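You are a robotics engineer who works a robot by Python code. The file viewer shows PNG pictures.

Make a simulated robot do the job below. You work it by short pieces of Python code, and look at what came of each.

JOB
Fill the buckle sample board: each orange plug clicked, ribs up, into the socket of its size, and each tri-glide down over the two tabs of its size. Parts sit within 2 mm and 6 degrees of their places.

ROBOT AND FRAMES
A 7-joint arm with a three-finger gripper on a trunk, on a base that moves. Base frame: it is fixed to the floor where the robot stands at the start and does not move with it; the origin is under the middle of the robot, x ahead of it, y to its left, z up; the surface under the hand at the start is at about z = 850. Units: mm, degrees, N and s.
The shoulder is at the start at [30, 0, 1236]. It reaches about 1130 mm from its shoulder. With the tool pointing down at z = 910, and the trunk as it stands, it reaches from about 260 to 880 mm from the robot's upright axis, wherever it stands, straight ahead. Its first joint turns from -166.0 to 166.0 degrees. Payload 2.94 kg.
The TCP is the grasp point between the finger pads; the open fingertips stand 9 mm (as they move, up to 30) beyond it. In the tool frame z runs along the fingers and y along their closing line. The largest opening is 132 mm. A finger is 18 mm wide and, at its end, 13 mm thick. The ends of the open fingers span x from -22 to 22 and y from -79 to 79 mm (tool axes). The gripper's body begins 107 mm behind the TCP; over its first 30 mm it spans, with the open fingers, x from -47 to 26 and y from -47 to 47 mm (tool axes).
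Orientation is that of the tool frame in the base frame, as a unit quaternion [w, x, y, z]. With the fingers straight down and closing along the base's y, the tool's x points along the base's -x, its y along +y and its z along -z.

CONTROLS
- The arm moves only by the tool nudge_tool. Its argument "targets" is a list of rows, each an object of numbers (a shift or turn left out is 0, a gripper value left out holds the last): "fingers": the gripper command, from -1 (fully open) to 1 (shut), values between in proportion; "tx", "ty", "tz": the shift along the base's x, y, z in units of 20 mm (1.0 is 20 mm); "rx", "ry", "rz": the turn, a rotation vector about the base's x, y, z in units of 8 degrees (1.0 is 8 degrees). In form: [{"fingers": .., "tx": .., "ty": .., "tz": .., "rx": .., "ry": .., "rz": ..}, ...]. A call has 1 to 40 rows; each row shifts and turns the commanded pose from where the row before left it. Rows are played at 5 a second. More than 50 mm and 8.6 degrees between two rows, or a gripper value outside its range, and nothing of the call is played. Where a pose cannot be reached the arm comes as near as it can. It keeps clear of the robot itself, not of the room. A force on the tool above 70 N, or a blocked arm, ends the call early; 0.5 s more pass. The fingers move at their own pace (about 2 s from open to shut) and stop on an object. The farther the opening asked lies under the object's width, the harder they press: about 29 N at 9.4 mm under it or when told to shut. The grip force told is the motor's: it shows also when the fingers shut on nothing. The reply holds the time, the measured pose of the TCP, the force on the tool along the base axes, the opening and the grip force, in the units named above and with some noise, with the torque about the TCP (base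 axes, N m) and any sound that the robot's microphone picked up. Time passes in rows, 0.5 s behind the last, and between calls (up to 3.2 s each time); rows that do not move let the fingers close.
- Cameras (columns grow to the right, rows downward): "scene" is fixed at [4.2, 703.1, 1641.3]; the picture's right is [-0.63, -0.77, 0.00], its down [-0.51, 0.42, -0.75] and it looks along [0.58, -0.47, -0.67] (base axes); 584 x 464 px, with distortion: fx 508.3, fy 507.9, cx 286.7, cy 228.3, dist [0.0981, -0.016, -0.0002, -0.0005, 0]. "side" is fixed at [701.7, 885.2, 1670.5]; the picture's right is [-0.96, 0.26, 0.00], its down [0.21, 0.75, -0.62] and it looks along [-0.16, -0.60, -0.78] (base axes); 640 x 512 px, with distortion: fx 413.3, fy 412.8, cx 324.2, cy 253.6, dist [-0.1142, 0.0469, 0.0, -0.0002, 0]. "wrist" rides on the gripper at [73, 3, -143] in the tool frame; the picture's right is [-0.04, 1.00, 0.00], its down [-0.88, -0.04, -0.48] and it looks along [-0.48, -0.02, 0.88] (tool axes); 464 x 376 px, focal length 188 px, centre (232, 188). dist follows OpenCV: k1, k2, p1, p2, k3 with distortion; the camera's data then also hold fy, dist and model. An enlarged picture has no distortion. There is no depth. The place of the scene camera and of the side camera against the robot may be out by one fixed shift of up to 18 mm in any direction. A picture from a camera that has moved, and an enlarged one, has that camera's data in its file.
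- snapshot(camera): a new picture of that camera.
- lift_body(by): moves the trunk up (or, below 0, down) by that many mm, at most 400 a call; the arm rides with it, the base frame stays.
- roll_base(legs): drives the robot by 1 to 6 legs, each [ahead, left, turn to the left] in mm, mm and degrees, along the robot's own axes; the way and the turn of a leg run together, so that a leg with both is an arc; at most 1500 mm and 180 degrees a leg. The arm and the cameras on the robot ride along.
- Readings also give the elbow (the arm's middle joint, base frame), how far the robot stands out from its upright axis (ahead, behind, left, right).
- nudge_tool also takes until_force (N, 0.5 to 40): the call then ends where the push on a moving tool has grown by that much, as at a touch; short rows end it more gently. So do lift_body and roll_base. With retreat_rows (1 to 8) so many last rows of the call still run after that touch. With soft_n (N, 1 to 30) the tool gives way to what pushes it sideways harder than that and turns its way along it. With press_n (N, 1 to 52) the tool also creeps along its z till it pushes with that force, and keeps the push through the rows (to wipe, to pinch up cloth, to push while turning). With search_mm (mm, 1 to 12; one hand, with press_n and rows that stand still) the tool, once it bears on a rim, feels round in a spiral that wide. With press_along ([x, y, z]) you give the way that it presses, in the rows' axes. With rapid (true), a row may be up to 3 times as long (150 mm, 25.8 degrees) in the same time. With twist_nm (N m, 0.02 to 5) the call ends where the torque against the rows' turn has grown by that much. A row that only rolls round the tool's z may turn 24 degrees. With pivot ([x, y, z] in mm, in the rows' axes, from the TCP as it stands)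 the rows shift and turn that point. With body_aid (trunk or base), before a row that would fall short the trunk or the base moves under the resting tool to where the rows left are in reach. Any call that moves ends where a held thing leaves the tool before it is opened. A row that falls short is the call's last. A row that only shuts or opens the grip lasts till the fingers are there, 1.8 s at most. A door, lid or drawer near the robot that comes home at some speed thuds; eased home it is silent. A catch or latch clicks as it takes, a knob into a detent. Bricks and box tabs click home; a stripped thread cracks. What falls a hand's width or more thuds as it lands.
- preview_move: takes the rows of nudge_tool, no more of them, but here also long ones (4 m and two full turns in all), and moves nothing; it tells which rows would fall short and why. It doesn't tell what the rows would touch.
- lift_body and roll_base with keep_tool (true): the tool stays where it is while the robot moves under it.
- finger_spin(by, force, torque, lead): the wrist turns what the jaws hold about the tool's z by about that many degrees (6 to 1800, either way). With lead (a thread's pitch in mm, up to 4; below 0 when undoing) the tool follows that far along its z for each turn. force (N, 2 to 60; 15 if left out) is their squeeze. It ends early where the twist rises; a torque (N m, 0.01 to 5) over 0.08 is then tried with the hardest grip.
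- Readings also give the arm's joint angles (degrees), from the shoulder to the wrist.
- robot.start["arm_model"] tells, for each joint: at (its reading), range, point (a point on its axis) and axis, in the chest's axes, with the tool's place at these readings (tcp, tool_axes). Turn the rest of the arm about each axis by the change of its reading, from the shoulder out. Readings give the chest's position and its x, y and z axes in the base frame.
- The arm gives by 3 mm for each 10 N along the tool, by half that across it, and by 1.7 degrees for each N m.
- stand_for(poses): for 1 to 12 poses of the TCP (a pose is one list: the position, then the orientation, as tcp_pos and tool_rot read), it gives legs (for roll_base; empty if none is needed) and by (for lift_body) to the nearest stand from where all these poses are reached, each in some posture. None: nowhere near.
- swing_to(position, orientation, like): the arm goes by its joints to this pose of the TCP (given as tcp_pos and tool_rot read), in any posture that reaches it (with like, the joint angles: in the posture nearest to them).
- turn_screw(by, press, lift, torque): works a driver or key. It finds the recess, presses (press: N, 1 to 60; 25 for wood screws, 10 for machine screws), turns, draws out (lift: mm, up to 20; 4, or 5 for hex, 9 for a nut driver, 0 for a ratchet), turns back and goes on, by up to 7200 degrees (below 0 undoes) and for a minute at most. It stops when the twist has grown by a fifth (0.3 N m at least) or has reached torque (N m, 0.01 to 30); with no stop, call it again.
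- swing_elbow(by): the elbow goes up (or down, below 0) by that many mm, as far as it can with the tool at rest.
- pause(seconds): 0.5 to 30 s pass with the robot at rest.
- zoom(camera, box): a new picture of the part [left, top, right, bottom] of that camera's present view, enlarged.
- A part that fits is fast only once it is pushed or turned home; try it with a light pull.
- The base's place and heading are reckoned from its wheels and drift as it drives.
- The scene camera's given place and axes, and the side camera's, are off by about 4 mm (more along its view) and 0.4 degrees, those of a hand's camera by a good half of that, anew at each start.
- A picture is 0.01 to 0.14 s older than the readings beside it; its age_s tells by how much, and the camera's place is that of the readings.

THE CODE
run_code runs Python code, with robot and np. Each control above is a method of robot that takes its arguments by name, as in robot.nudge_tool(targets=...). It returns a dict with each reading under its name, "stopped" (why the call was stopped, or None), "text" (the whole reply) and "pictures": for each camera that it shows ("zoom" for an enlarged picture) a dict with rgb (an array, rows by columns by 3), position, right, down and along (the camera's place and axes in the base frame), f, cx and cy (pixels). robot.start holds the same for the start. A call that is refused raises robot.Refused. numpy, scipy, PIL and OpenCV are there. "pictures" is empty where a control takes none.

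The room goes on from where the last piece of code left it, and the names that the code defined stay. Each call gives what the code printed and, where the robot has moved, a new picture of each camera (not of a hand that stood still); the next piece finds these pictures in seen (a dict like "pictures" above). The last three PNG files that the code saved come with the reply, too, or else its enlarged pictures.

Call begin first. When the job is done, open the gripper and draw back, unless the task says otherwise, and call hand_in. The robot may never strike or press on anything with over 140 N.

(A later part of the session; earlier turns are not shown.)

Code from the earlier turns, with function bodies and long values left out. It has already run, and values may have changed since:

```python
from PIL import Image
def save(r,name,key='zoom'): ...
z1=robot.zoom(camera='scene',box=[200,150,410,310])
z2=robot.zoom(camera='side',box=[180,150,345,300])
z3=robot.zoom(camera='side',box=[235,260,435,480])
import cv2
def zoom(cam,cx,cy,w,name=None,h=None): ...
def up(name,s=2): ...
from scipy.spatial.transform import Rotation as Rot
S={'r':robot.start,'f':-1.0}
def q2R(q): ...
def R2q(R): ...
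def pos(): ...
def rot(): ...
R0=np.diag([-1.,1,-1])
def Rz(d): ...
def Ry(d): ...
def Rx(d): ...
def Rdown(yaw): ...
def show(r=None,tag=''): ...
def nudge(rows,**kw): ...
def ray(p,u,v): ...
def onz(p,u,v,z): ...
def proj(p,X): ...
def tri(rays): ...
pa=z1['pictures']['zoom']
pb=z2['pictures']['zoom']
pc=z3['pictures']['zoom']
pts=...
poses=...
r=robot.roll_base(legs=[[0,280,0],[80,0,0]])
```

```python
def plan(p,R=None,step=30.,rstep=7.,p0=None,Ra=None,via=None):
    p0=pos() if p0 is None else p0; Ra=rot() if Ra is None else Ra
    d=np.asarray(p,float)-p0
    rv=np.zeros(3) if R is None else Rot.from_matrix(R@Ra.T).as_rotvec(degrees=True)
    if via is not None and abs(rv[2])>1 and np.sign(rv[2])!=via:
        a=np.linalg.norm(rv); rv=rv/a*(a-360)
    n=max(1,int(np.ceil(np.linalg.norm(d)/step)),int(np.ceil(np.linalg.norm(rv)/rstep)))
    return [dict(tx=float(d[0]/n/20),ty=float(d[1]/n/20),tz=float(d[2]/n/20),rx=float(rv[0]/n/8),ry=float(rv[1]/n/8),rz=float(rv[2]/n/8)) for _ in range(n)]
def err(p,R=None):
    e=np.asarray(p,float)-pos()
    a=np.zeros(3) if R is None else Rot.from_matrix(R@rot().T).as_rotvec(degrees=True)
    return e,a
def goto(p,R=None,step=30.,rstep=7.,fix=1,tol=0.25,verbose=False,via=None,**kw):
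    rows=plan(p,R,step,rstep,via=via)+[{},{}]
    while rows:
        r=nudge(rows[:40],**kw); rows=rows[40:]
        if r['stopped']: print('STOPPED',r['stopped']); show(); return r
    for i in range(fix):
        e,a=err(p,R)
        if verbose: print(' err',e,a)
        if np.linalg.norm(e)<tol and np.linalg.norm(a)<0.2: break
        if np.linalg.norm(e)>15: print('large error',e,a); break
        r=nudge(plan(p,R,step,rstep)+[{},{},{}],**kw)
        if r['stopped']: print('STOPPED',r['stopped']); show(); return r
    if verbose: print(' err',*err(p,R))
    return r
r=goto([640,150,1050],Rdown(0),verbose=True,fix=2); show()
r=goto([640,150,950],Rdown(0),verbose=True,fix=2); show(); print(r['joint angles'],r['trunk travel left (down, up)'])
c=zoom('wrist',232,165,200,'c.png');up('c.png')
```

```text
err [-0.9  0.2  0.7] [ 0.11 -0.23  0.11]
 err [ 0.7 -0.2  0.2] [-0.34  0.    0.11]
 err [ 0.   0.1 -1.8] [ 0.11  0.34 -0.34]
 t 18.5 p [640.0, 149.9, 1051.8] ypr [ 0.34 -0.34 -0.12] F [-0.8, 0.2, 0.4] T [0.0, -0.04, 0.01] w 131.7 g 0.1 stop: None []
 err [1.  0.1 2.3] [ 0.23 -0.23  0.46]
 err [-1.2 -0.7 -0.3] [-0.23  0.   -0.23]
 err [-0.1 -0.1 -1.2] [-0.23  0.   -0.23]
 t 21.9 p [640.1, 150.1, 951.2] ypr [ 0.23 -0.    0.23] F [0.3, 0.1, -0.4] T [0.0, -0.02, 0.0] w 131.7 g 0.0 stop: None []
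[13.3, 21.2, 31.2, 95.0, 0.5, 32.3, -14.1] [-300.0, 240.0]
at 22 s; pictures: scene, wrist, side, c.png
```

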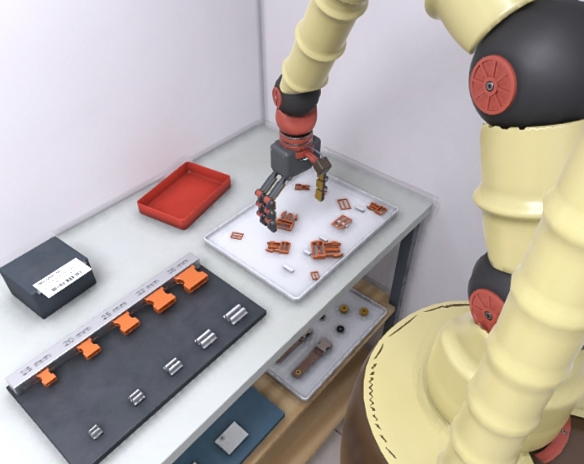

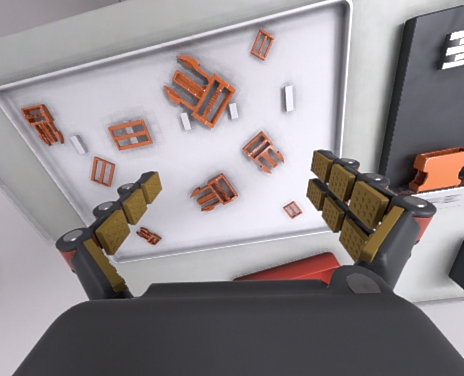

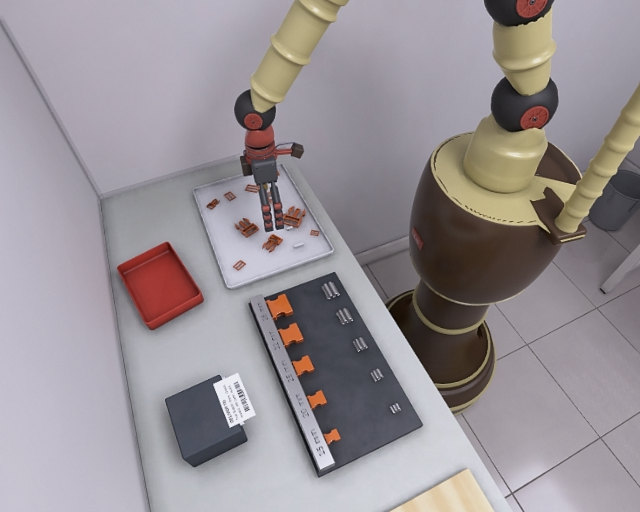

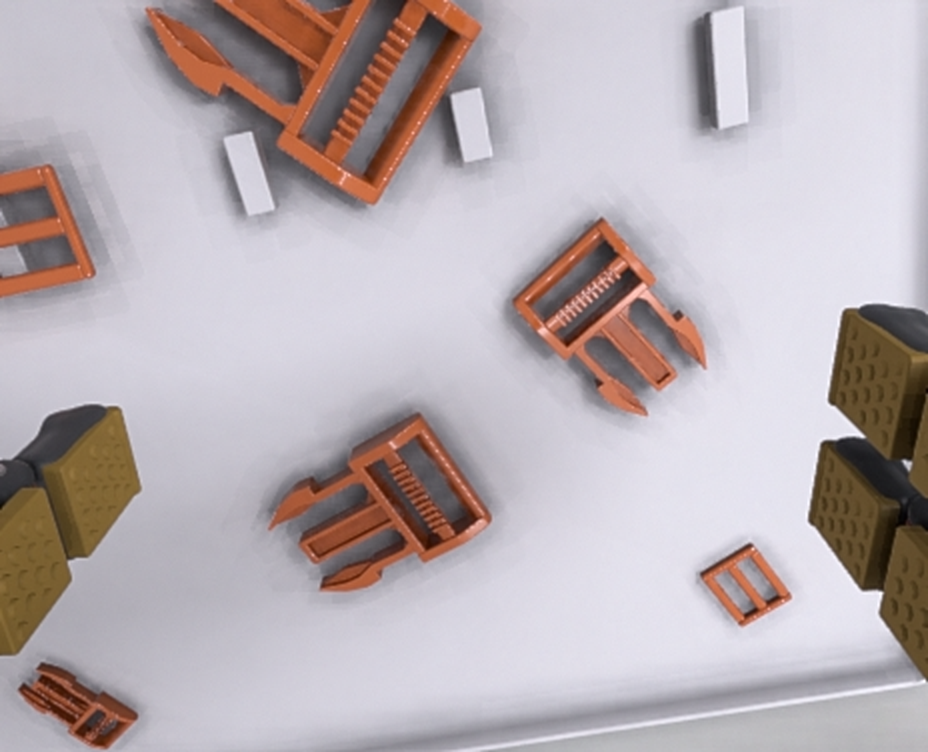

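```python
def pause(s=0.5):
    r=robot.pause(seconds=s); S['r']=r; return r
for i in range(3): pause(); show()
print('zero rows')
for i in range(2): nudge([{}]); show()
print('small z')
for i in range(4): nudge([{'tz':-0.5/20}]); show(); pause(1); show(tag='   ')
print('small x')
for i in range(4): nudge([{'tx':0.5/20}]); show(); pause(1); show(tag='   ')
print('small y')
for i in range(4): nudge([{'ty':0.5/20}]); show(); pause(1); show(tag='   ')
```

```text
t 22.4 p [640.0, 150.1, 951.2] ypr [ 0.23 -0.    0.23] F [-0.1, 0.3, -0.8] T [-0.02, 0.0, 0.0] w 131.7 g 0.1 stop: None []
 t 22.9 p [640.0, 150.1, 951.2] ypr [ 0.23 -0.    0.23] F [0.1, 0.5, 1.1] T [0.01, -0.04, -0.03] w 131.7 g 0.1 stop: None []
 t 23.4 p [640.0, 150.1, 951.2] ypr [ 0.23 -0.    0.23] F [0.2, -0.1, 0.6] T [-0.01, -0.01, 0.01] w 131.7 g 0.1 stop: None []
zero rows
 t 23.7 p [640.0, 150.1, 951.2] ypr [ 0.23 -0.    0.23] F [0.1, -0.3, 0.4] T [0.02, -0.01, 0.02] w 131.7 g 0.1 stop: None []
 t 24.0 p [640.1, 150.1, 951.2] ypr [ 0.23 -0.    0.23] F [0.0, -0.7, 0.2] T [-0.03, -0.02, -0.01] w 131.7 g 0.1 stop: None []
small z
 t 24.5 p [640.2, 150.7, 949.1] ypr [ 0.23 -0.    0.23] F [0.2, -0.3, 0.2] T [-0.02, -0.03, 0.01] w 131.7 g 0.0 stop: None []
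    t 25.5 p [640.3, 150.7, 949.2] ypr [ 0.23 -0.    0.23] F [-0.4, -0.1, 0.5] T [-0.01, 0.02, -0.02] w 131.7 g 0.0 stop: None []
 t 25.8 p [640.3, 150.7, 949.2] ypr [ 0.23 -0.    0.23] F [-0.9, 0.6, -0.3] T [0.02, 0.0, 0.01] w 131.7 g 0.1 stop: None []
    t 26.8 p [640.3, 150.7, 949.2] ypr [ 0.23 -0.    0.23] F [0.6, 0.5, -0.1] T [0.02, -0.01, 0.01] w 131.7 g 0.1 stop: None []
 t 27.3 p [639.9, 149.3, 949.5] ypr [ 0.23 -0.    0.23] F [0.0, -0.2, -0.5] T [0.03, 0.01, -0.02] w 131.7 g 0.1 stop: None []
    t 28.3 p [640.0, 149.2, 949.7] ypr [ 0.23 -0.    0.23] F [-0.5, 0.4, 0.1] T [-0.01, -0.01, 0.0] w 131.7 g 0.1 stop: None []
 t 28.6 p [640.0, 149.2, 949.7] ypr [ 0.23 -0.    0.23] F [-0.7, -0.8, 0.1] T [0.03, -0.02, -0.02] w 131.7 g 0.1 stop: None []
    t 29.6 p [640.0, 149.2, 949.7] ypr [ 0.23 -0.    0.23] F [-0.4, 0.9, -0.7] T [-0.02, -0.02, 0.04] w 131.7 g 0.0 stop: None []
small x
 t 29.9 p [640.0, 149.2, 949.7] ypr [ 0.23 -0.    0.23] F [0.2, 0.6, 0.7] T [-0.01, 0.01, -0.01] w 131.7 g 0.1 stop: None []
    t 30.9 p [640.0, 149.2, 949.7] ypr [ 0.23 -0.    0.23] F [-0.3, 0.9, -0.2] T [0.01, 0.0, 0.05] w 131.7 g 0.1 stop: None []
 t 31.2 p [640.0, 149.2, 949.7] ypr [ 0.23 -0.    0.23] F [-0.4, 0.0, 0.4] T [-0.02, 0.01, 0.0] w 131.7 g 0.0 stop: None []
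    t 32.2 p [640.0, 149.2, 949.7] ypr [ 0.23 -0.    0.23] F [0.0, -0.3, -0.1] T [-0.02, 0.0, 0.01] w 131.7 g 0.0 stop: None []
 t 32.9 p [642.2, 147.9, 948.6] ypr [ 0.23 -0.    0.23] F [-0.5, 0.5, -0.8] T [0.01, -0.03, -0.03] w 131.7 g 0.0 stop: None []
    t 33.9 p [641.7, 147.6, 949.0] ypr [ 0.23 -0.    0.23] F [-0.9, 1.1, 0.0] T [0.0, 0.0, 0.01] w 131.7 g 0.0 stop: None []
 t 34.1 p [641.7, 147.6, 949.0] ypr [ 0.23 -0.    0.23] F [-0.1, 0.4, -0.7] T [-0.01, -0.01, 0.02] w 131.7 g 0.1 stop: None []
    t 35.1 p [641.7, 147.6, 949.0] ypr [ 0.23 -0.    0.23] F [-1.0, 0.5, -0.4] T [0.02, 0.03, -0.02] w 131.7 g 0.0 stop: None []
small y
 t 35.5 p [643.1, 148.5, 949.4] ypr [ 0.23 -0.    0.23] F [-0.1, -0.4, -0.1] T [-0.03, -0.01, 0.01] w 132.0 g 0.0 stop: None []
    t 36.5 p [643.0, 148.6, 949.3] ypr [ 0.23 -0.    0.23] F [-0.8, -0.3, 0.0] T [0.02, 0.0, 0.0] w 131.3 g 0.1 stop: None []
 t 36.9 p [640.6, 149.4, 949.9] ypr [ 0.23 -0.    0.23] F [0.7, -0.3, 0.2] T [-0.03, 0.01, -0.03] w 131.3 g 0.1 stop: None []
    t 37.9 p [640.7, 149.5, 950.0] ypr [ 0.23 -0.    0.23] F [0.1, -0.5, 0.6] T [0.02, 0.01, 0.0] w 131.9 g 0.0 stop: None []
 t 38.2 p [640.6, 149.5, 950.0] ypr [ 0.23 -0.    0.23] F [0.3, 0.4, -0.2] T [0.0, 0.0, 0.01] w 131.9 g 0.0 stop: None []
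    t 39.2 p [640.6, 149.5, 950.0] ypr [ 0.23 -0.    0.23] F [0.4, -0.3, 0.1] T [-0.03, -0.03, 0.0] w 131.9 g 0.1 stop: None []
 t 39.7 p [642.0, 149.8, 949.4] ypr [ 0.23 -0.    0.23] F [-0.2, 0.6, -0.2] T [0.0, 0.03, 0.01] w 131.6 g 0.0 stop: None []
    t 40.7 p [642.0, 149.8, 949.5] ypr [ 0.23 -0.    0.23] F [-0.2, 0.2, -0.5] T [0.02, -0.02, -0.04] w 131.6 g 0.1 stop: None []
at 41 s; pictures: scene, wrist, side
```

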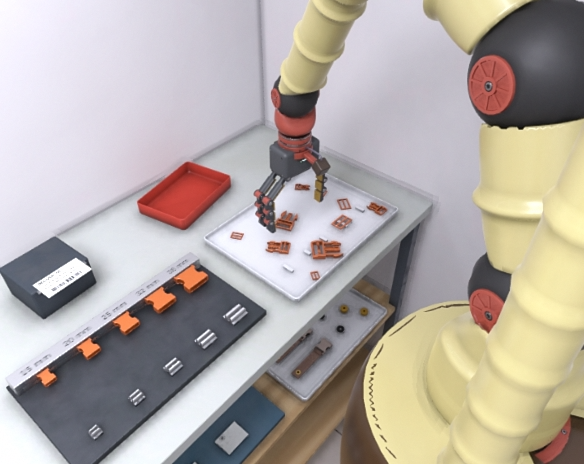

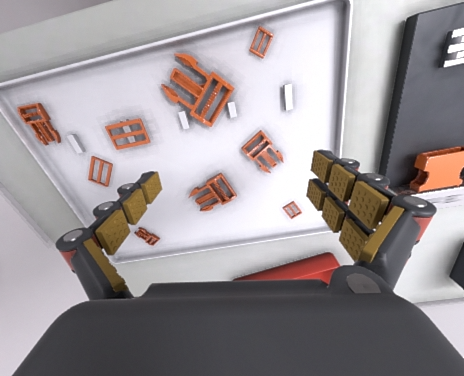

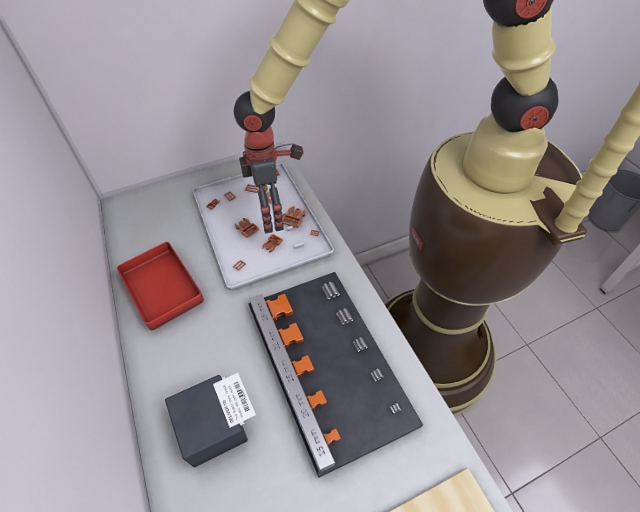

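```python
def orange(rgb):
    a=rgb.astype(float); 
    return np.clip((a[...,0]-a[...,2])/(a[...,0]+a[...,2]+20)/0.30,0,1)
def cen(p):
    m=orange(p['rgb']); m[m<0.25]=0
    v,u=np.mgrid[:m.shape[0],:m.shape[1]]
    return (m*u).sum()/m.sum(),(m*v).sum()/m.sum()
cum=np.zeros(3); log=[]
ref=None
for d in [(0,0,0),(0,0,0)]+[(0,.5,0)]*6+[(0,-.5,0)]*6+[(.5,0,0)]*5+[(-.5,0,0)]*5:
    nudge([dict(tx=d[0]/20,ty=d[1]/20,tz=d[2]/20)]); pause(0.6); cum+=d
    p=zoom('wrist',263,152,70)
    u,v=cen(p)
    if ref is None: ref=p; X0=onz(ref,u,v,858); p0=pos()
    X=onz(ref,u,v,858)
    print('cmd',cum,'read',pos()-p0,'seen',(X0-X)[:2],'cam',p['position']-ref['position'],S['r']['joint angles'])
```

```text
cmd [0. 0. 0.] read [0. 0. 0.] seen [0. 0.] cam [0. 0. 0.] [13.1, 21.5, 31.3, 94.7, 0.5, 32.2, -13.9]
cmd [0. 0. 0.] read [0. 0. 0.] seen [ 0.02 -0.01] cam [0. 0. 0.] [13.1, 21.5, 31.3, 94.7, 0.5, 32.2, -13.9]
cmd [0.  0.5 0. ] read [ 0.4  1.9 -0.9] seen [0.45 0.66] cam [ 1.3  1.4 -0.8] [13.1, 21.5, 31.2, 94.7, 0.5, 32.3, -13.8]
cmd [0. 1. 0.] read [ 0.4  1.9 -0.9] seen [0.44 0.64] cam [ 1.3  1.4 -0.8] [13.1, 21.5, 31.2, 94.7, 0.5, 32.3, -13.8]
cmd [0.  1.5 0. ] read [ 0.7  2.4 -0.5] seen [0.89 1.28] cam [ 0.9  1.6 -0.9] [13.0, 21.5, 31.2, 94.7, 0.5, 32.3, -13.7]
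cmd [0. 2. 0.] read [0.  3.1 0. ] seen [0.14 2.48] cam [ 0.7  1.4 -1.6] [12.9, 21.5, 31.3, 94.8, 0.5, 32.2, -13.6]
cmd [0.  2.5 0. ] read [0.  3.1 0. ] seen [0.13 2.48] cam [ 0.7  1.4 -1.6] [12.9, 21.5, 31.3, 94.8, 0.5, 32.2, -13.6]
cmd [0. 3. 0.] read [ 0.4  4.1 -0.4] seen [0.6  3.22] cam [ 1.5  3.2 -1.8] [12.8, 21.5, 31.3, 94.8, 0.5, 32.2, -13.5]
cmd [0.  2.5 0. ] read [ 0.2  2.6 -1.3] seen [0.62 2.14] cam [ 0.4  2.3 -1.5] [12.9, 21.5, 31.3, 94.7, 0.5, 32.2, -13.6]
cmd [0. 2. 0.] read [ 0.2  2.6 -1.3] seen [0.64 2.13] cam [ 0.4  2.3 -1.5] [12.9, 21.5, 31.3, 94.7, 0.5, 32.2, -13.6]
cmd [0.  1.5 0. ] read [-0.1  2.5 -1. ] seen [0.38 2.01] cam [ 0.1  2.1 -1.2] [12.9, 21.5, 31.3, 94.8, 0.5, 32.3, -13.7]
cmd [0. 1. 0.] read [-0.5  1.7  0.4] seen [0.36 0.95] cam [ 1.   0.6 -1.6] [13.0, 21.5, 31.3, 94.7, 0.5, 32.2, -13.8]
cmd [0.  0.5 0. ] read [-0.5  1.7  0.5] seen [0.36 0.98] cam [ 0.9  0.6 -1.5] [13.0, 21.5, 31.3, 94.8, 0.5, 32.2, -13.8]
cmd [0. 0. 0.] read [-0.5  1.7  0.5] seen [0.36 0.97] cam [ 0.9  0.6 -1.5] [13.0, 21.5, 31.3, 94.7, 0.5, 32.2, -13.8]
cmd [0.5 0.  0. ] read [ 0.4  1.4 -2. ] seen [0.61 0.05] cam [ 1.7 -0.3 -1.6] [13.1, 21.6, 31.3, 94.6, 0.5, 32.2, -13.8]
cmd [1. 0. 0.] read [ 0.8  1.9 -1.6] seen [1.05 0.67] cam [ 2.4  0.6 -0.1] [13.0, 21.6, 31.2, 94.6, 0.5, 32.3, -13.8]
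cmd [1.5 0.  0. ] read [1.3 1.5 0.5] seen [2.43 0.45] cam [ 2.7  0.7 -1.2] [13.0, 21.7, 31.1, 94.5, 0.5, 32.4, -13.8]
cmd [2. 0. 0.] read [2.4 2.6 0.3] seen [3.28 0.08] cam [ 3.3 -0.5 -0.2] [13.1, 21.8, 31.1, 94.3, 0.5, 32.5, -13.8]
cmd [2.5 0.  0. ] read [2.4 2.6 0.3] seen [3.28 0.09] cam [ 3.3 -0.5 -0.2] [13.1, 21.8, 31.1, 94.3, 0.5, 32.5, -13.8]
cmd [2. 0. 0.] read [2.3 2.6 0.3] seen [3.26 0.1 ] cam [ 3.2 -0.5 -0.2] [13.1, 21.8, 31.1, 94.3, 0.5, 32.5, -13.8]
cmd [1.5 0.  0. ] read [1.6 1.3 0.5] seen [2.2 0.6] cam [ 3.1  1.4 -1.9] [13.0, 21.6, 31.2, 94.5, 0.5, 32.4, -13.8]
cmd [1. 0. 0.] read [1.5 1.3 0.6] seen [2.18 0.6 ] cam [ 3.   1.4 -1.8] [13.0, 21.6, 31.2, 94.5, 0.5, 32.4, -13.8]
cmd [0.5 0.  0. ] read [ 1.1  1.7 -0.2] seen [0.88 0.96] cam [ 2.2  0.1 -0.6] [13.0, 21.6, 31.2, 94.7, 0.5, 32.3, -13.8]
cmd [0. 0. 0.] read [0.8 1.5 0.1] seen [0.59 0.82] cam [ 1.9 -0.1 -0.3] [13.0, 21.5, 31.2, 94.7, 0.5, 32.3, -13.8]
at 65 s; pictures: scene, wrist, side, 129_zoom.png, 132_zoom.png, 135_zoom.png
```

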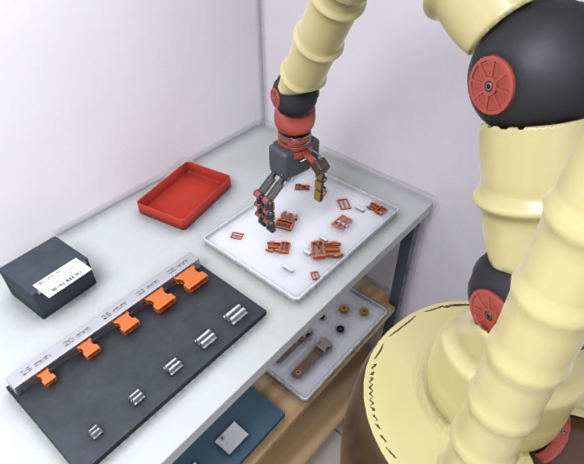

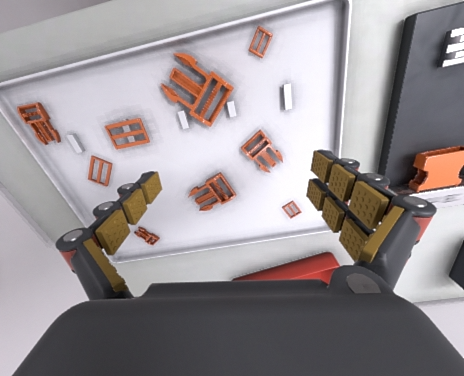

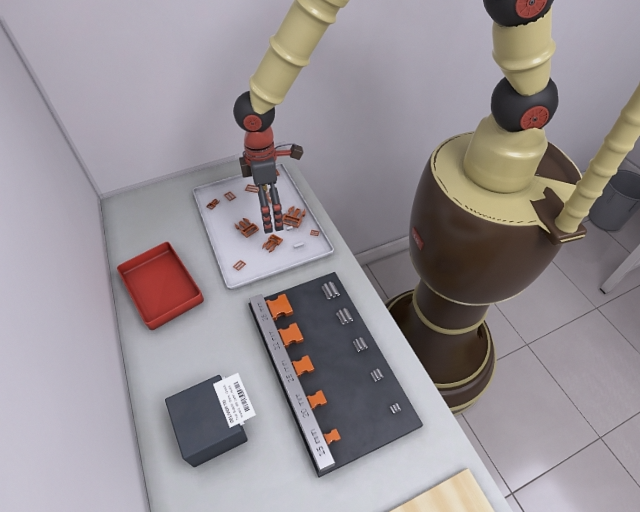

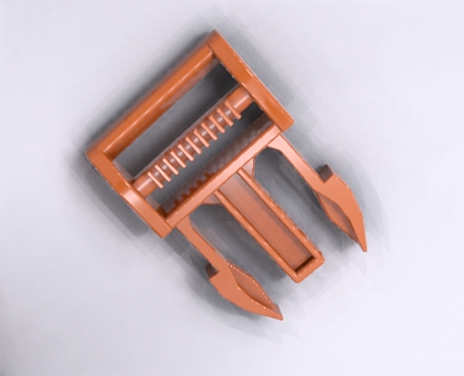

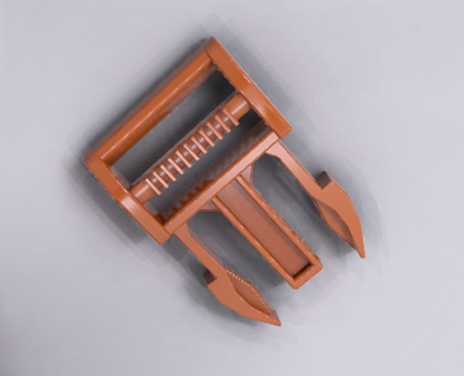

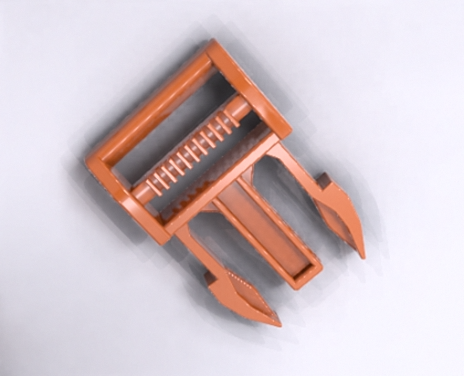

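```python
# commanded-pose tracking
C={'p':np.array([642.3,151.0,949.0]),'R':rot(),'obs':[]}
def nudge(rows,**kw):
    r=robot.nudge_tool(targets=rows,**kw); S['r']=r
    for x in rows:
        if 'fingers' in x: S['f']=x['fingers']
    if r['stopped'] or kw.get('press_n') or kw.get('soft_n'):
        C['p']=pos(); C['R']=rot(); C['obs']=[]
    else:
        for x in rows:
            C['p']=C['p']+20*np.array([x.get('tx',0),x.get('ty',0),x.get('tz',0)])
            C['R']=Rot.from_rotvec(8*np.array([x.get('rx',0),x.get('ry',0),x.get('rz',0)]),degrees=True).as_matrix()@C['R']
    return r
def resid():
    return pos()-C['p'],Rot.from_matrix(rot()@C['R'].T).as_rotvec(degrees=True)
def goto(p,R=None,step=30.,rstep=7.,via=None,tail=2,**kw):
    rows=plan(p,R,step,rstep,p0=C['p'],Ra=C['R'],via=via)+[{}]*tail
    while rows:
        r=nudge(rows[:40],**kw); rows=rows[40:]
        if r['stopped']: print('STOPPED',r['stopped']); show(); return r
    e,a=resid(); C['obs'].append(np.r_[e,a])
    return r
def rel(d,step=30.,**kw): return goto(C['p']+np.asarray(d,float),None,step=step,**kw)
def w2f(w): return 1-2*w/132.0
def grip(w,n=3):
    return nudge([{'fingers':float(np.clip(w2f(w),-1,1))}]+[{}]*n)
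goto([640,150,1000],Rdown(0)); print(resid())
FP={}
for w in [132,90,60,45,33,22,10]:
    r=grip(w,4); 
    half=w/2*188/175
    L=zoom('wrist',232-half-3,175,78); Rr=zoom('wrist',232+half+3,175,78,h=78)
    sc=zoom('scene',290,175,97); sd=zoom('side',262,185,106)
    FP[w]=dict(w=r['width'],L=L,R=Rr,sc=sc,sd=sd,p=pos(),Rm=rot())
    print(w,r['width'],L['rgb'].shape,Rr['rgb'].shape)
def mont(ims,nc):
    h=max(i.shape[0] for i in ims); w=max(i.shape[1] for i in ims); nr=(len(ims)+nc-1)//nc
    M=np.zeros((nr*h,nc*w,3),np.uint8)
    for k,i in enumerate(ims): M[k//nc*h:k//nc*h+i.shape[0],k%nc*w:k%nc*w+i.shape[1]]=i
    return M
def sv(a,name): Image.fromarray(a.astype(np.uint8)).save(name)
sv(mont([FP[w][s]['rgb'] for w in [132,60,33] for s in 'LR'],2),'a.png')
sv(mont([FP[w]['sc']['rgb'] for w in [90,45,22,10]],2),'b.png')
sv(mont([FP[w][s]['rgb'] for w in [45,22,10] for s in 'LR'],2),'c.png')
```

```text
(array([-1.6, -1.9, -0.1]), array([-0.23,  0.11, -0.23]))
132 131.8 (376, 464, 3) (376, 464, 3)
90 90.2 (376, 464, 3) (376, 464, 3)
60 60.2 (376, 464, 3) (376, 464, 3)
45 45.2 (376, 464, 3) (376, 464, 3)
33 33.3 (376, 464, 3) (376, 464, 3)
22 22.3 (376, 464, 3) (376, 464, 3)
10 10.5 (376, 464, 3) (376, 464, 3)
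at 78 s; pictures: scene, wrist, side, a.png, b.png, c.png
```

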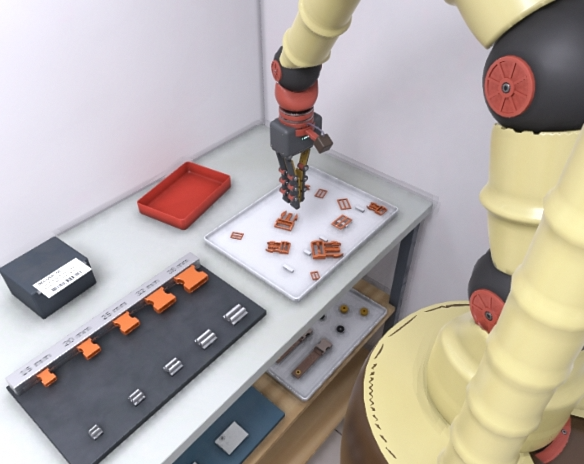

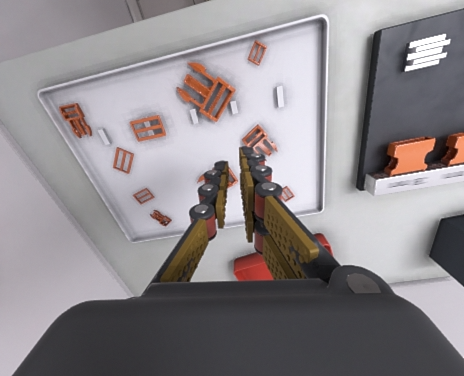

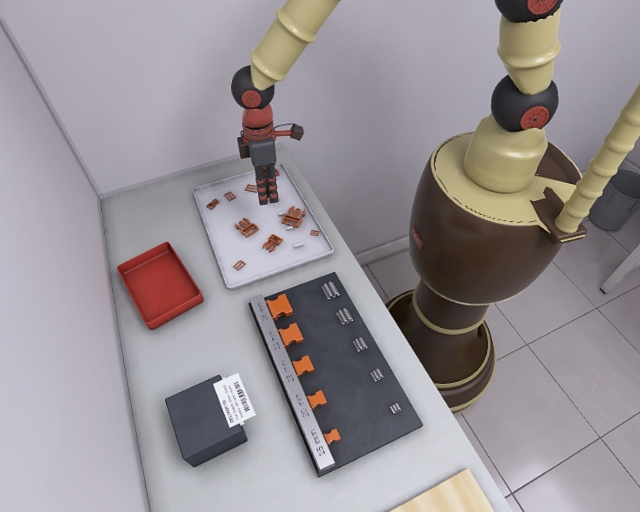

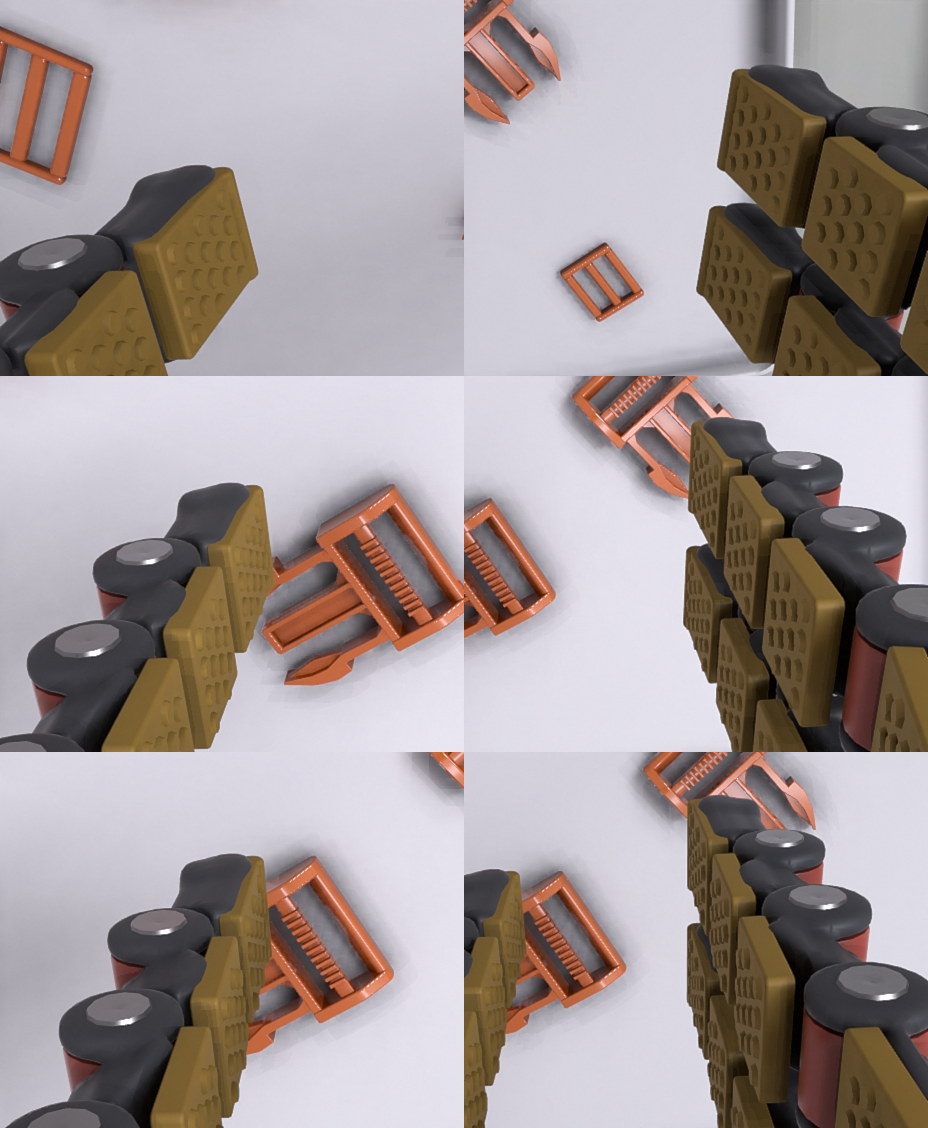

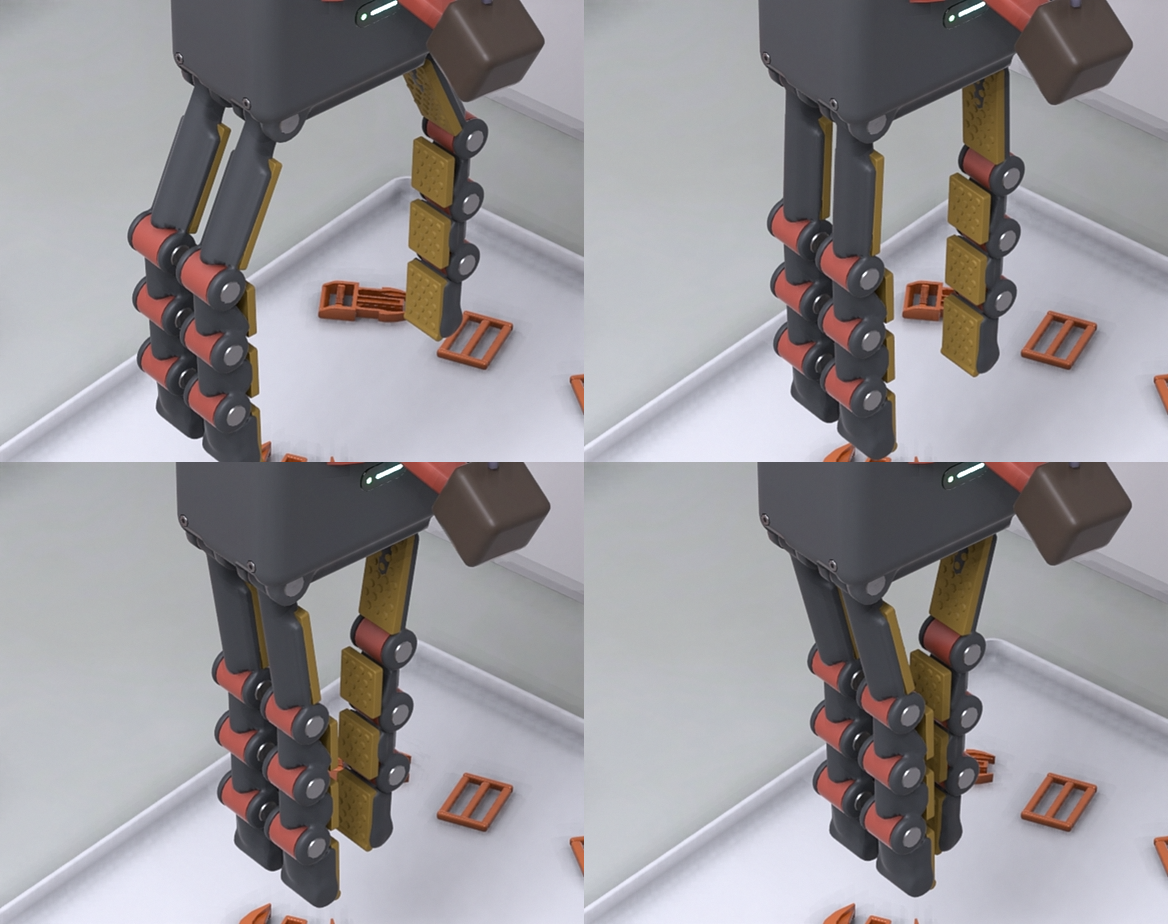

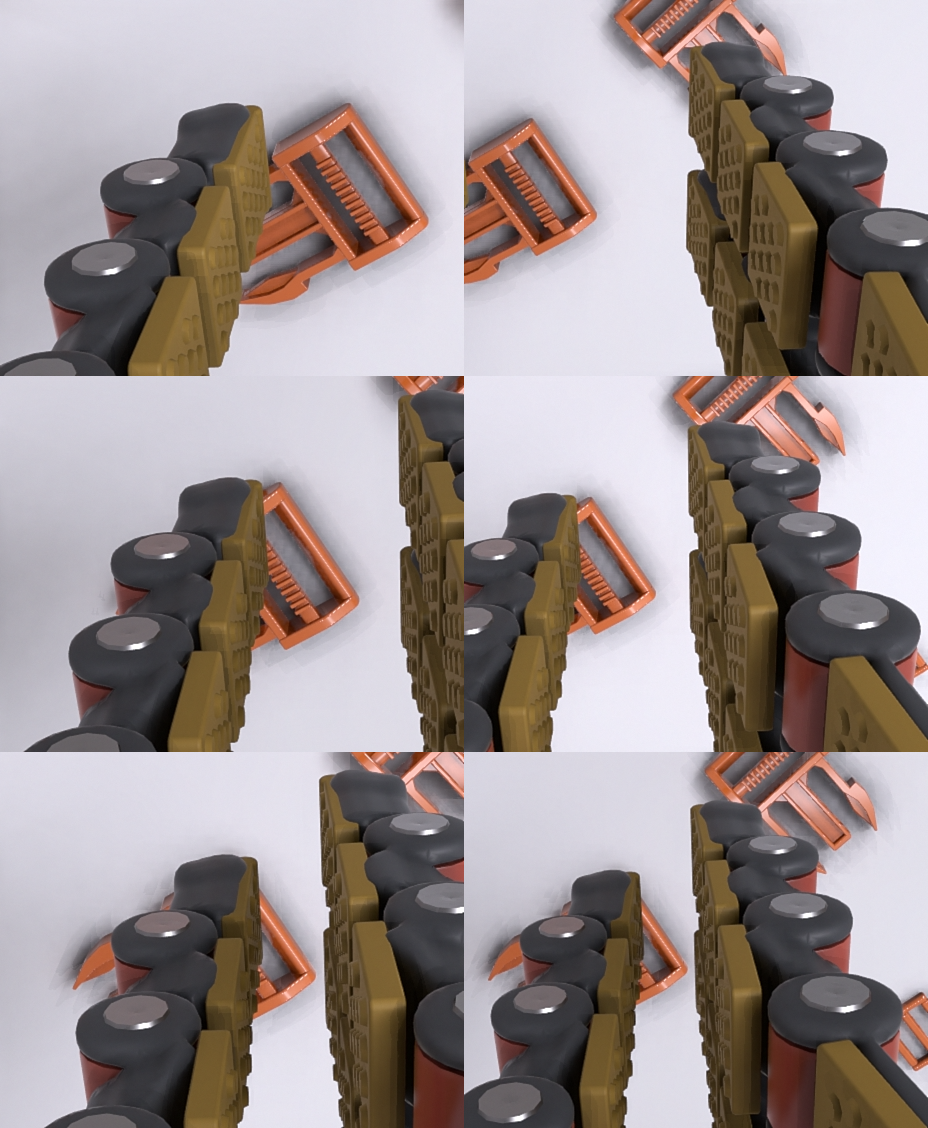

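```python
grip(132,4)
# nominal camera in the tool frame
Rs=[];ts=[]
for w in FP:
    p=FP[w]['L']; Rc=np.stack([p['right'],p['down'],p['along']],1)
    Rs.append(FP[w]['Rm'].T@Rc); ts.append(FP[w]['Rm'].T@(p['position']-FP[w]['p']))
p=robot.start['pictures']['wrist']; Rc=np.stack([p['right'],p['down'],p['along']],1)
print(q2R(robot.start['tool_rot']).T@Rc); print(np.round(Rs[0],4),ts[0])
HE={'R':Rot.from_matrix(np.array(Rs)).mean().as_matrix(),'t':np.array([73.,3,-143])}
def camfrom(P,R,p=None):
    Rc=R@HE['R']; d=dict(p) if p is not None else dict(f=187.7,cx=232.,cy=188.)
    d.update(position=P+R@HE['t'],right=Rc[:,0],down=Rc[:,1],along=Rc[:,2]); return d
def wlook(X,w=78,name=None):
    u,v=proj(camfrom(C['p'],C['R']),X)
    h=w*376/464
    u=np.clip(u,w/2,464-w/2); v=np.clip(v,h/2,376-h/2)
    p=zoom('wrist',u,v,w,name); p=dict(p)
    p.update(Cp=C['p'].copy(),CR=C['R'].copy(),Mp=pos(),MR=rot(),raw={k:p[k] for k in('position','right','down','along')})
    return p
def ortho(p,c,yaw=0,size=(60,60),res=0.1):
    # image: right = local -y ; up = local +x   (a map view)
    W,H=int(size[0]/res),int(size[1]/res)
    v,u=np.mgrid[:H,:W]
    L=np.stack([-(v-(H-1)/2)*res,-(u-(W-1)/2)*res,np.zeros((H,W))],-1)
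    X=L@Rz(yaw).T+np.asarray(c,float)
    uv=proj(p,X).astype(np.float32)
    return cv2.remap(p['rgb'].astype(np.uint8),uv[...,0]-PO,uv[...,1]-PO,cv2.INTER_CUBIC,borderValue=(0,0,255)),X
PO=0.5
LM={'G38':[617.6,30.2,860],'G32':[667.6,-26.3,854],'G25':[735.3,-10.6,854],'G20':[742.9,241.1,854],'G15':[535,187.6,854],
'P38':[578,122,858],'P32':[704,128,858],'P25':[646,194,857],'P20':[598,-73,857],'P15':[784,12,857]}
LM={k:np.array(v,float) for k,v in LM.items()}
VIEWS=[]
def visible(X):
    c=camfrom(C['p'],C['R']); u,v=proj(c,X)
    if (np.asarray(X)-c['position'])@c['along']<50: return False
    if not(30<u<434 and 25<v<262): return False
    if v>135 and not(178<u<290): return False
    return True
def survey(names=None,w=78):
    pause(0.6); V={}
    for k in (names or LM):
        if visible(LM[k]): V[k]=wlook(LM[k],w)
    VIEWS.append(V); print(len(VIEWS)-1,C['p'],resid(),list(V)); return V
for P,y in [([720,20,930],0),([760,200,940],0),([700,120,1000],0),([700,90,930],60),([660,200,950],120),([680,80,930],150)]:
    goto(P,Rdown(y)); survey()
sv(mont([ortho(V[k],LM[k],0,(70,70),0.25)[0] for V in VIEWS for k in V if k[0]=='G'],5),'a.png')
```

```text
[[-0.04 -0.88 -0.48]
 [ 1.   -0.04 -0.02]
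 [-0.   -0.48  0.88]]
[[-0.04 -0.88 -0.48]
 [ 1.   -0.04 -0.02]
 [ 0.   -0.48  0.88]] [  73.2     3.43 -144.57]
0 [720.  20. 930.] (array([-0.9,  0.3, -2.7]), array([-0.11,  0.11, -0.34])) ['G38', 'G32', 'G25', 'P25', 'P20', 'P15']
1 [760. 200. 940.] (array([ 0.9, -0.8,  1. ]), array([-0.23,  0.11, -0.34])) ['G20', 'P32', 'P25']
2 [ 700.  120. 1000.] (array([-1.8,  0.5,  1.3]), array([-0.23,  0.11, -0.34])) ['G38', 'G32', 'P38', 'P32', 'P25', 'P20']
3 [700.  90. 930.] (array([-0.2,  0.3, -0.5]), array([-0.1 , -0.06,  0.  ])) ['G38', 'G32', 'G25', 'G20', 'P38', 'P32']
4 [660. 200. 950.] (array([ 0.3,  0.6, -0.9]), array([ 0.41,  0.03, -0.16])) ['P38', 'P32', 'P25']
5 [680.  80. 930.] (array([-1.7, -1. , -1.9]), array([ 0.39,  0.13, -0.02])) ['G32', 'G25', 'G15', 'P38', 'P32']
at 99 s; pictures: scene, wrist, side, a.png
```

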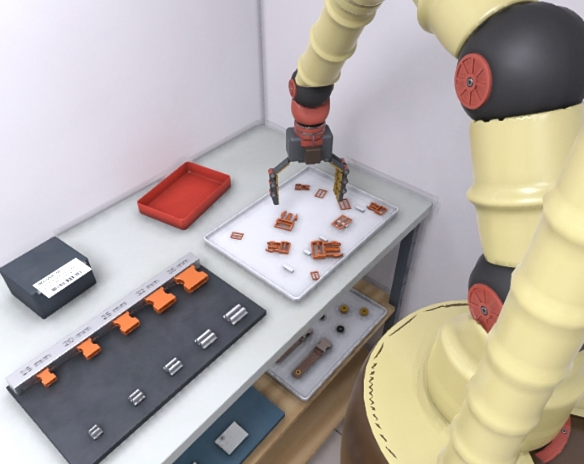

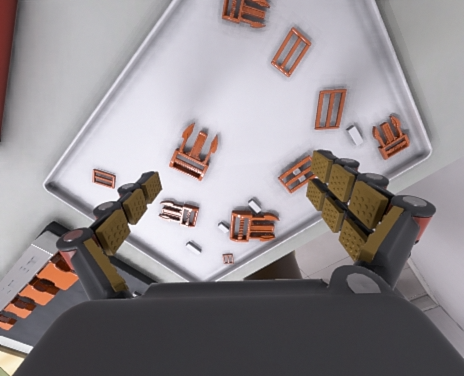

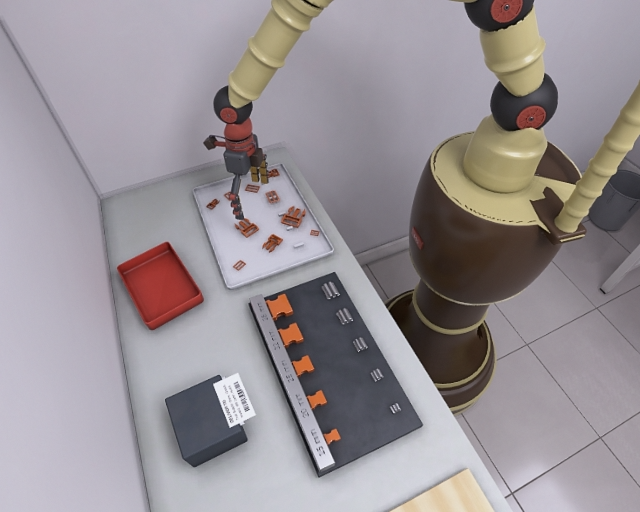

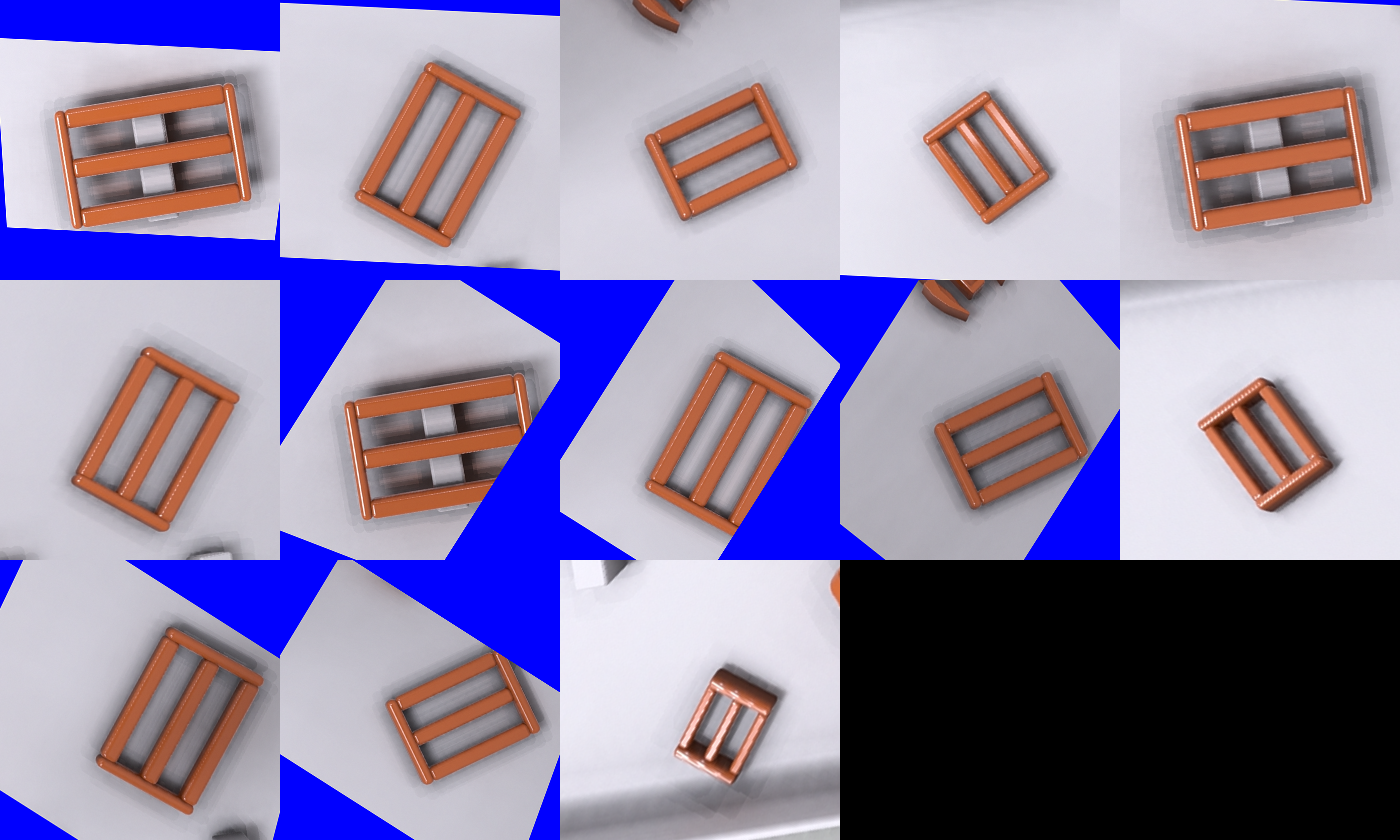

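```python
def wlook(X,rad=25,name=None):
    c=camfrom(C['p'],C['R']); a=np.linspace(0,2*np.pi,16)
    uv=proj(c,np.asarray(X,float)+rad*np.stack([np.cos(a),np.sin(a),0*a],1))
    lo,hi=uv.min(0),uv.max(0); u,v=(lo+hi)/2
    w=max(78,hi[0]-lo[0],(hi[1]-lo[1])*464/376); w=min(w,460); h=w*376/464
    u=np.clip(u,w/2,464-w/2); v=np.clip(v,h/2,376-h/2)
    p=dict(zoom('wrist',u,v,w,name))
    p.update(Cp=C['p'].copy(),CR=C['R'].copy(),Mp=pos(),MR=rot(),raw={k:p[k] for k in('position','right','down','along')})
    return p
RAD={'G38':34,'G32':30,'G25':26,'G20':22,'G15':19,'P38':48,'P32':42,'P25':35,'P20':30,'P15':26}
for k in LM: LM[k]+= [-3,-3,0]
def survey(names=None):
    pause(0.6); V={}
    for k in (names or LM):
        if visible(LM[k]): V[k]=wlook(LM[k],RAD[k])
    VIEWS.append(V); print(len(VIEWS)-1,C['p'],resid(),list(V)); return V
for P,y in [([640,40,950],150),([620,60,1010],100),([690,40,930],40),([600,170,930],20),([660,-10,930],0),([700,0,950],-50),([660,10,930],-100),([690,190,980],-100),([600,120,930],-125),([640,40,980],-165),([690,-10,930],-165)]:
    goto(P,Rdown(y)); survey()
print(S['r']['joint angles'])
```

```text
6 [640.  40. 950.] (array([-2.1,  0.9, -0.9]), array([-0.44,  0.12, -0.49])) ['G38', 'G32', 'G25', 'G15', 'P38', 'P20']
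7 [ 620.   60. 1010.] (array([-0.6, -0.1, -0.8]), array([ 0.03, -0.32, -0.02])) ['G38', 'G32', 'G25', 'G15', 'P38', 'P32', 'P25', 'P20', 'P15']
8 [690.  40. 930.] (array([-0.4, -0.8, -2. ]), array([-0.07, -0.15,  0.13])) ['G38', 'G32', 'G15', 'P38', 'P32']
9 [600. 170. 930.] (array([-2.7,  0.6, -0.6]), array([-0.07, -0.25,  0.15])) ['G38', 'G20', 'G15', 'P38', 'P32', 'P25']
10 [660. -10. 930.] (array([ 0. , -0.2, -1.4]), array([-0.34, -0.23, -0.  ])) ['G38', 'G32', 'G25', 'P38', 'P25', 'P20', 'P15']
11 [700.   0. 950.] (array([ 0.5, -2.5, -0.6]), array([-0.32,  0.4 ,  0.2 ])) ['G38', 'G32', 'G25', 'P32', 'P15']
12 [660.  10. 930.] (array([ 0.3, -0.3, -1.3]), array([0.12, 0.4 , 0.18])) ['G38', 'G32', 'P38', 'P20', 'P15']
13 [690. 190. 980.] (array([-0.4, -0.3, -1.1]), array([0.12, 0.4 , 0.18])) ['G38', 'G32', 'G25', 'G20', 'P32', 'P25']
14 [600. 120. 930.] (array([-1.1,  0.6,  0.2]), array([0.2 , 0.36, 0.18])) ['G38', 'P38', 'P32', 'P25']
15 [640.  40. 980.] (array([-1.2, -1.5, -0.8]), array([ 0.31,  0.27, -0.18])) ['G38', 'G32', 'G25', 'P32', 'P25', 'P15']
16 [690. -10. 930.] (array([ 0.8, -1.7, -1.1]), array([ 0.31,  0.27, -0.18])) ['G38', 'G32', 'G25', 'P32', 'P20', 'P15']
[26.1, 35.0, 27.5, 77.3, 0.2, 40.2, 138.9]
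at 127 s; pictures: scene, wrist, side, 301_zoom.png, 302_zoom.png, 303_zoom.png
```

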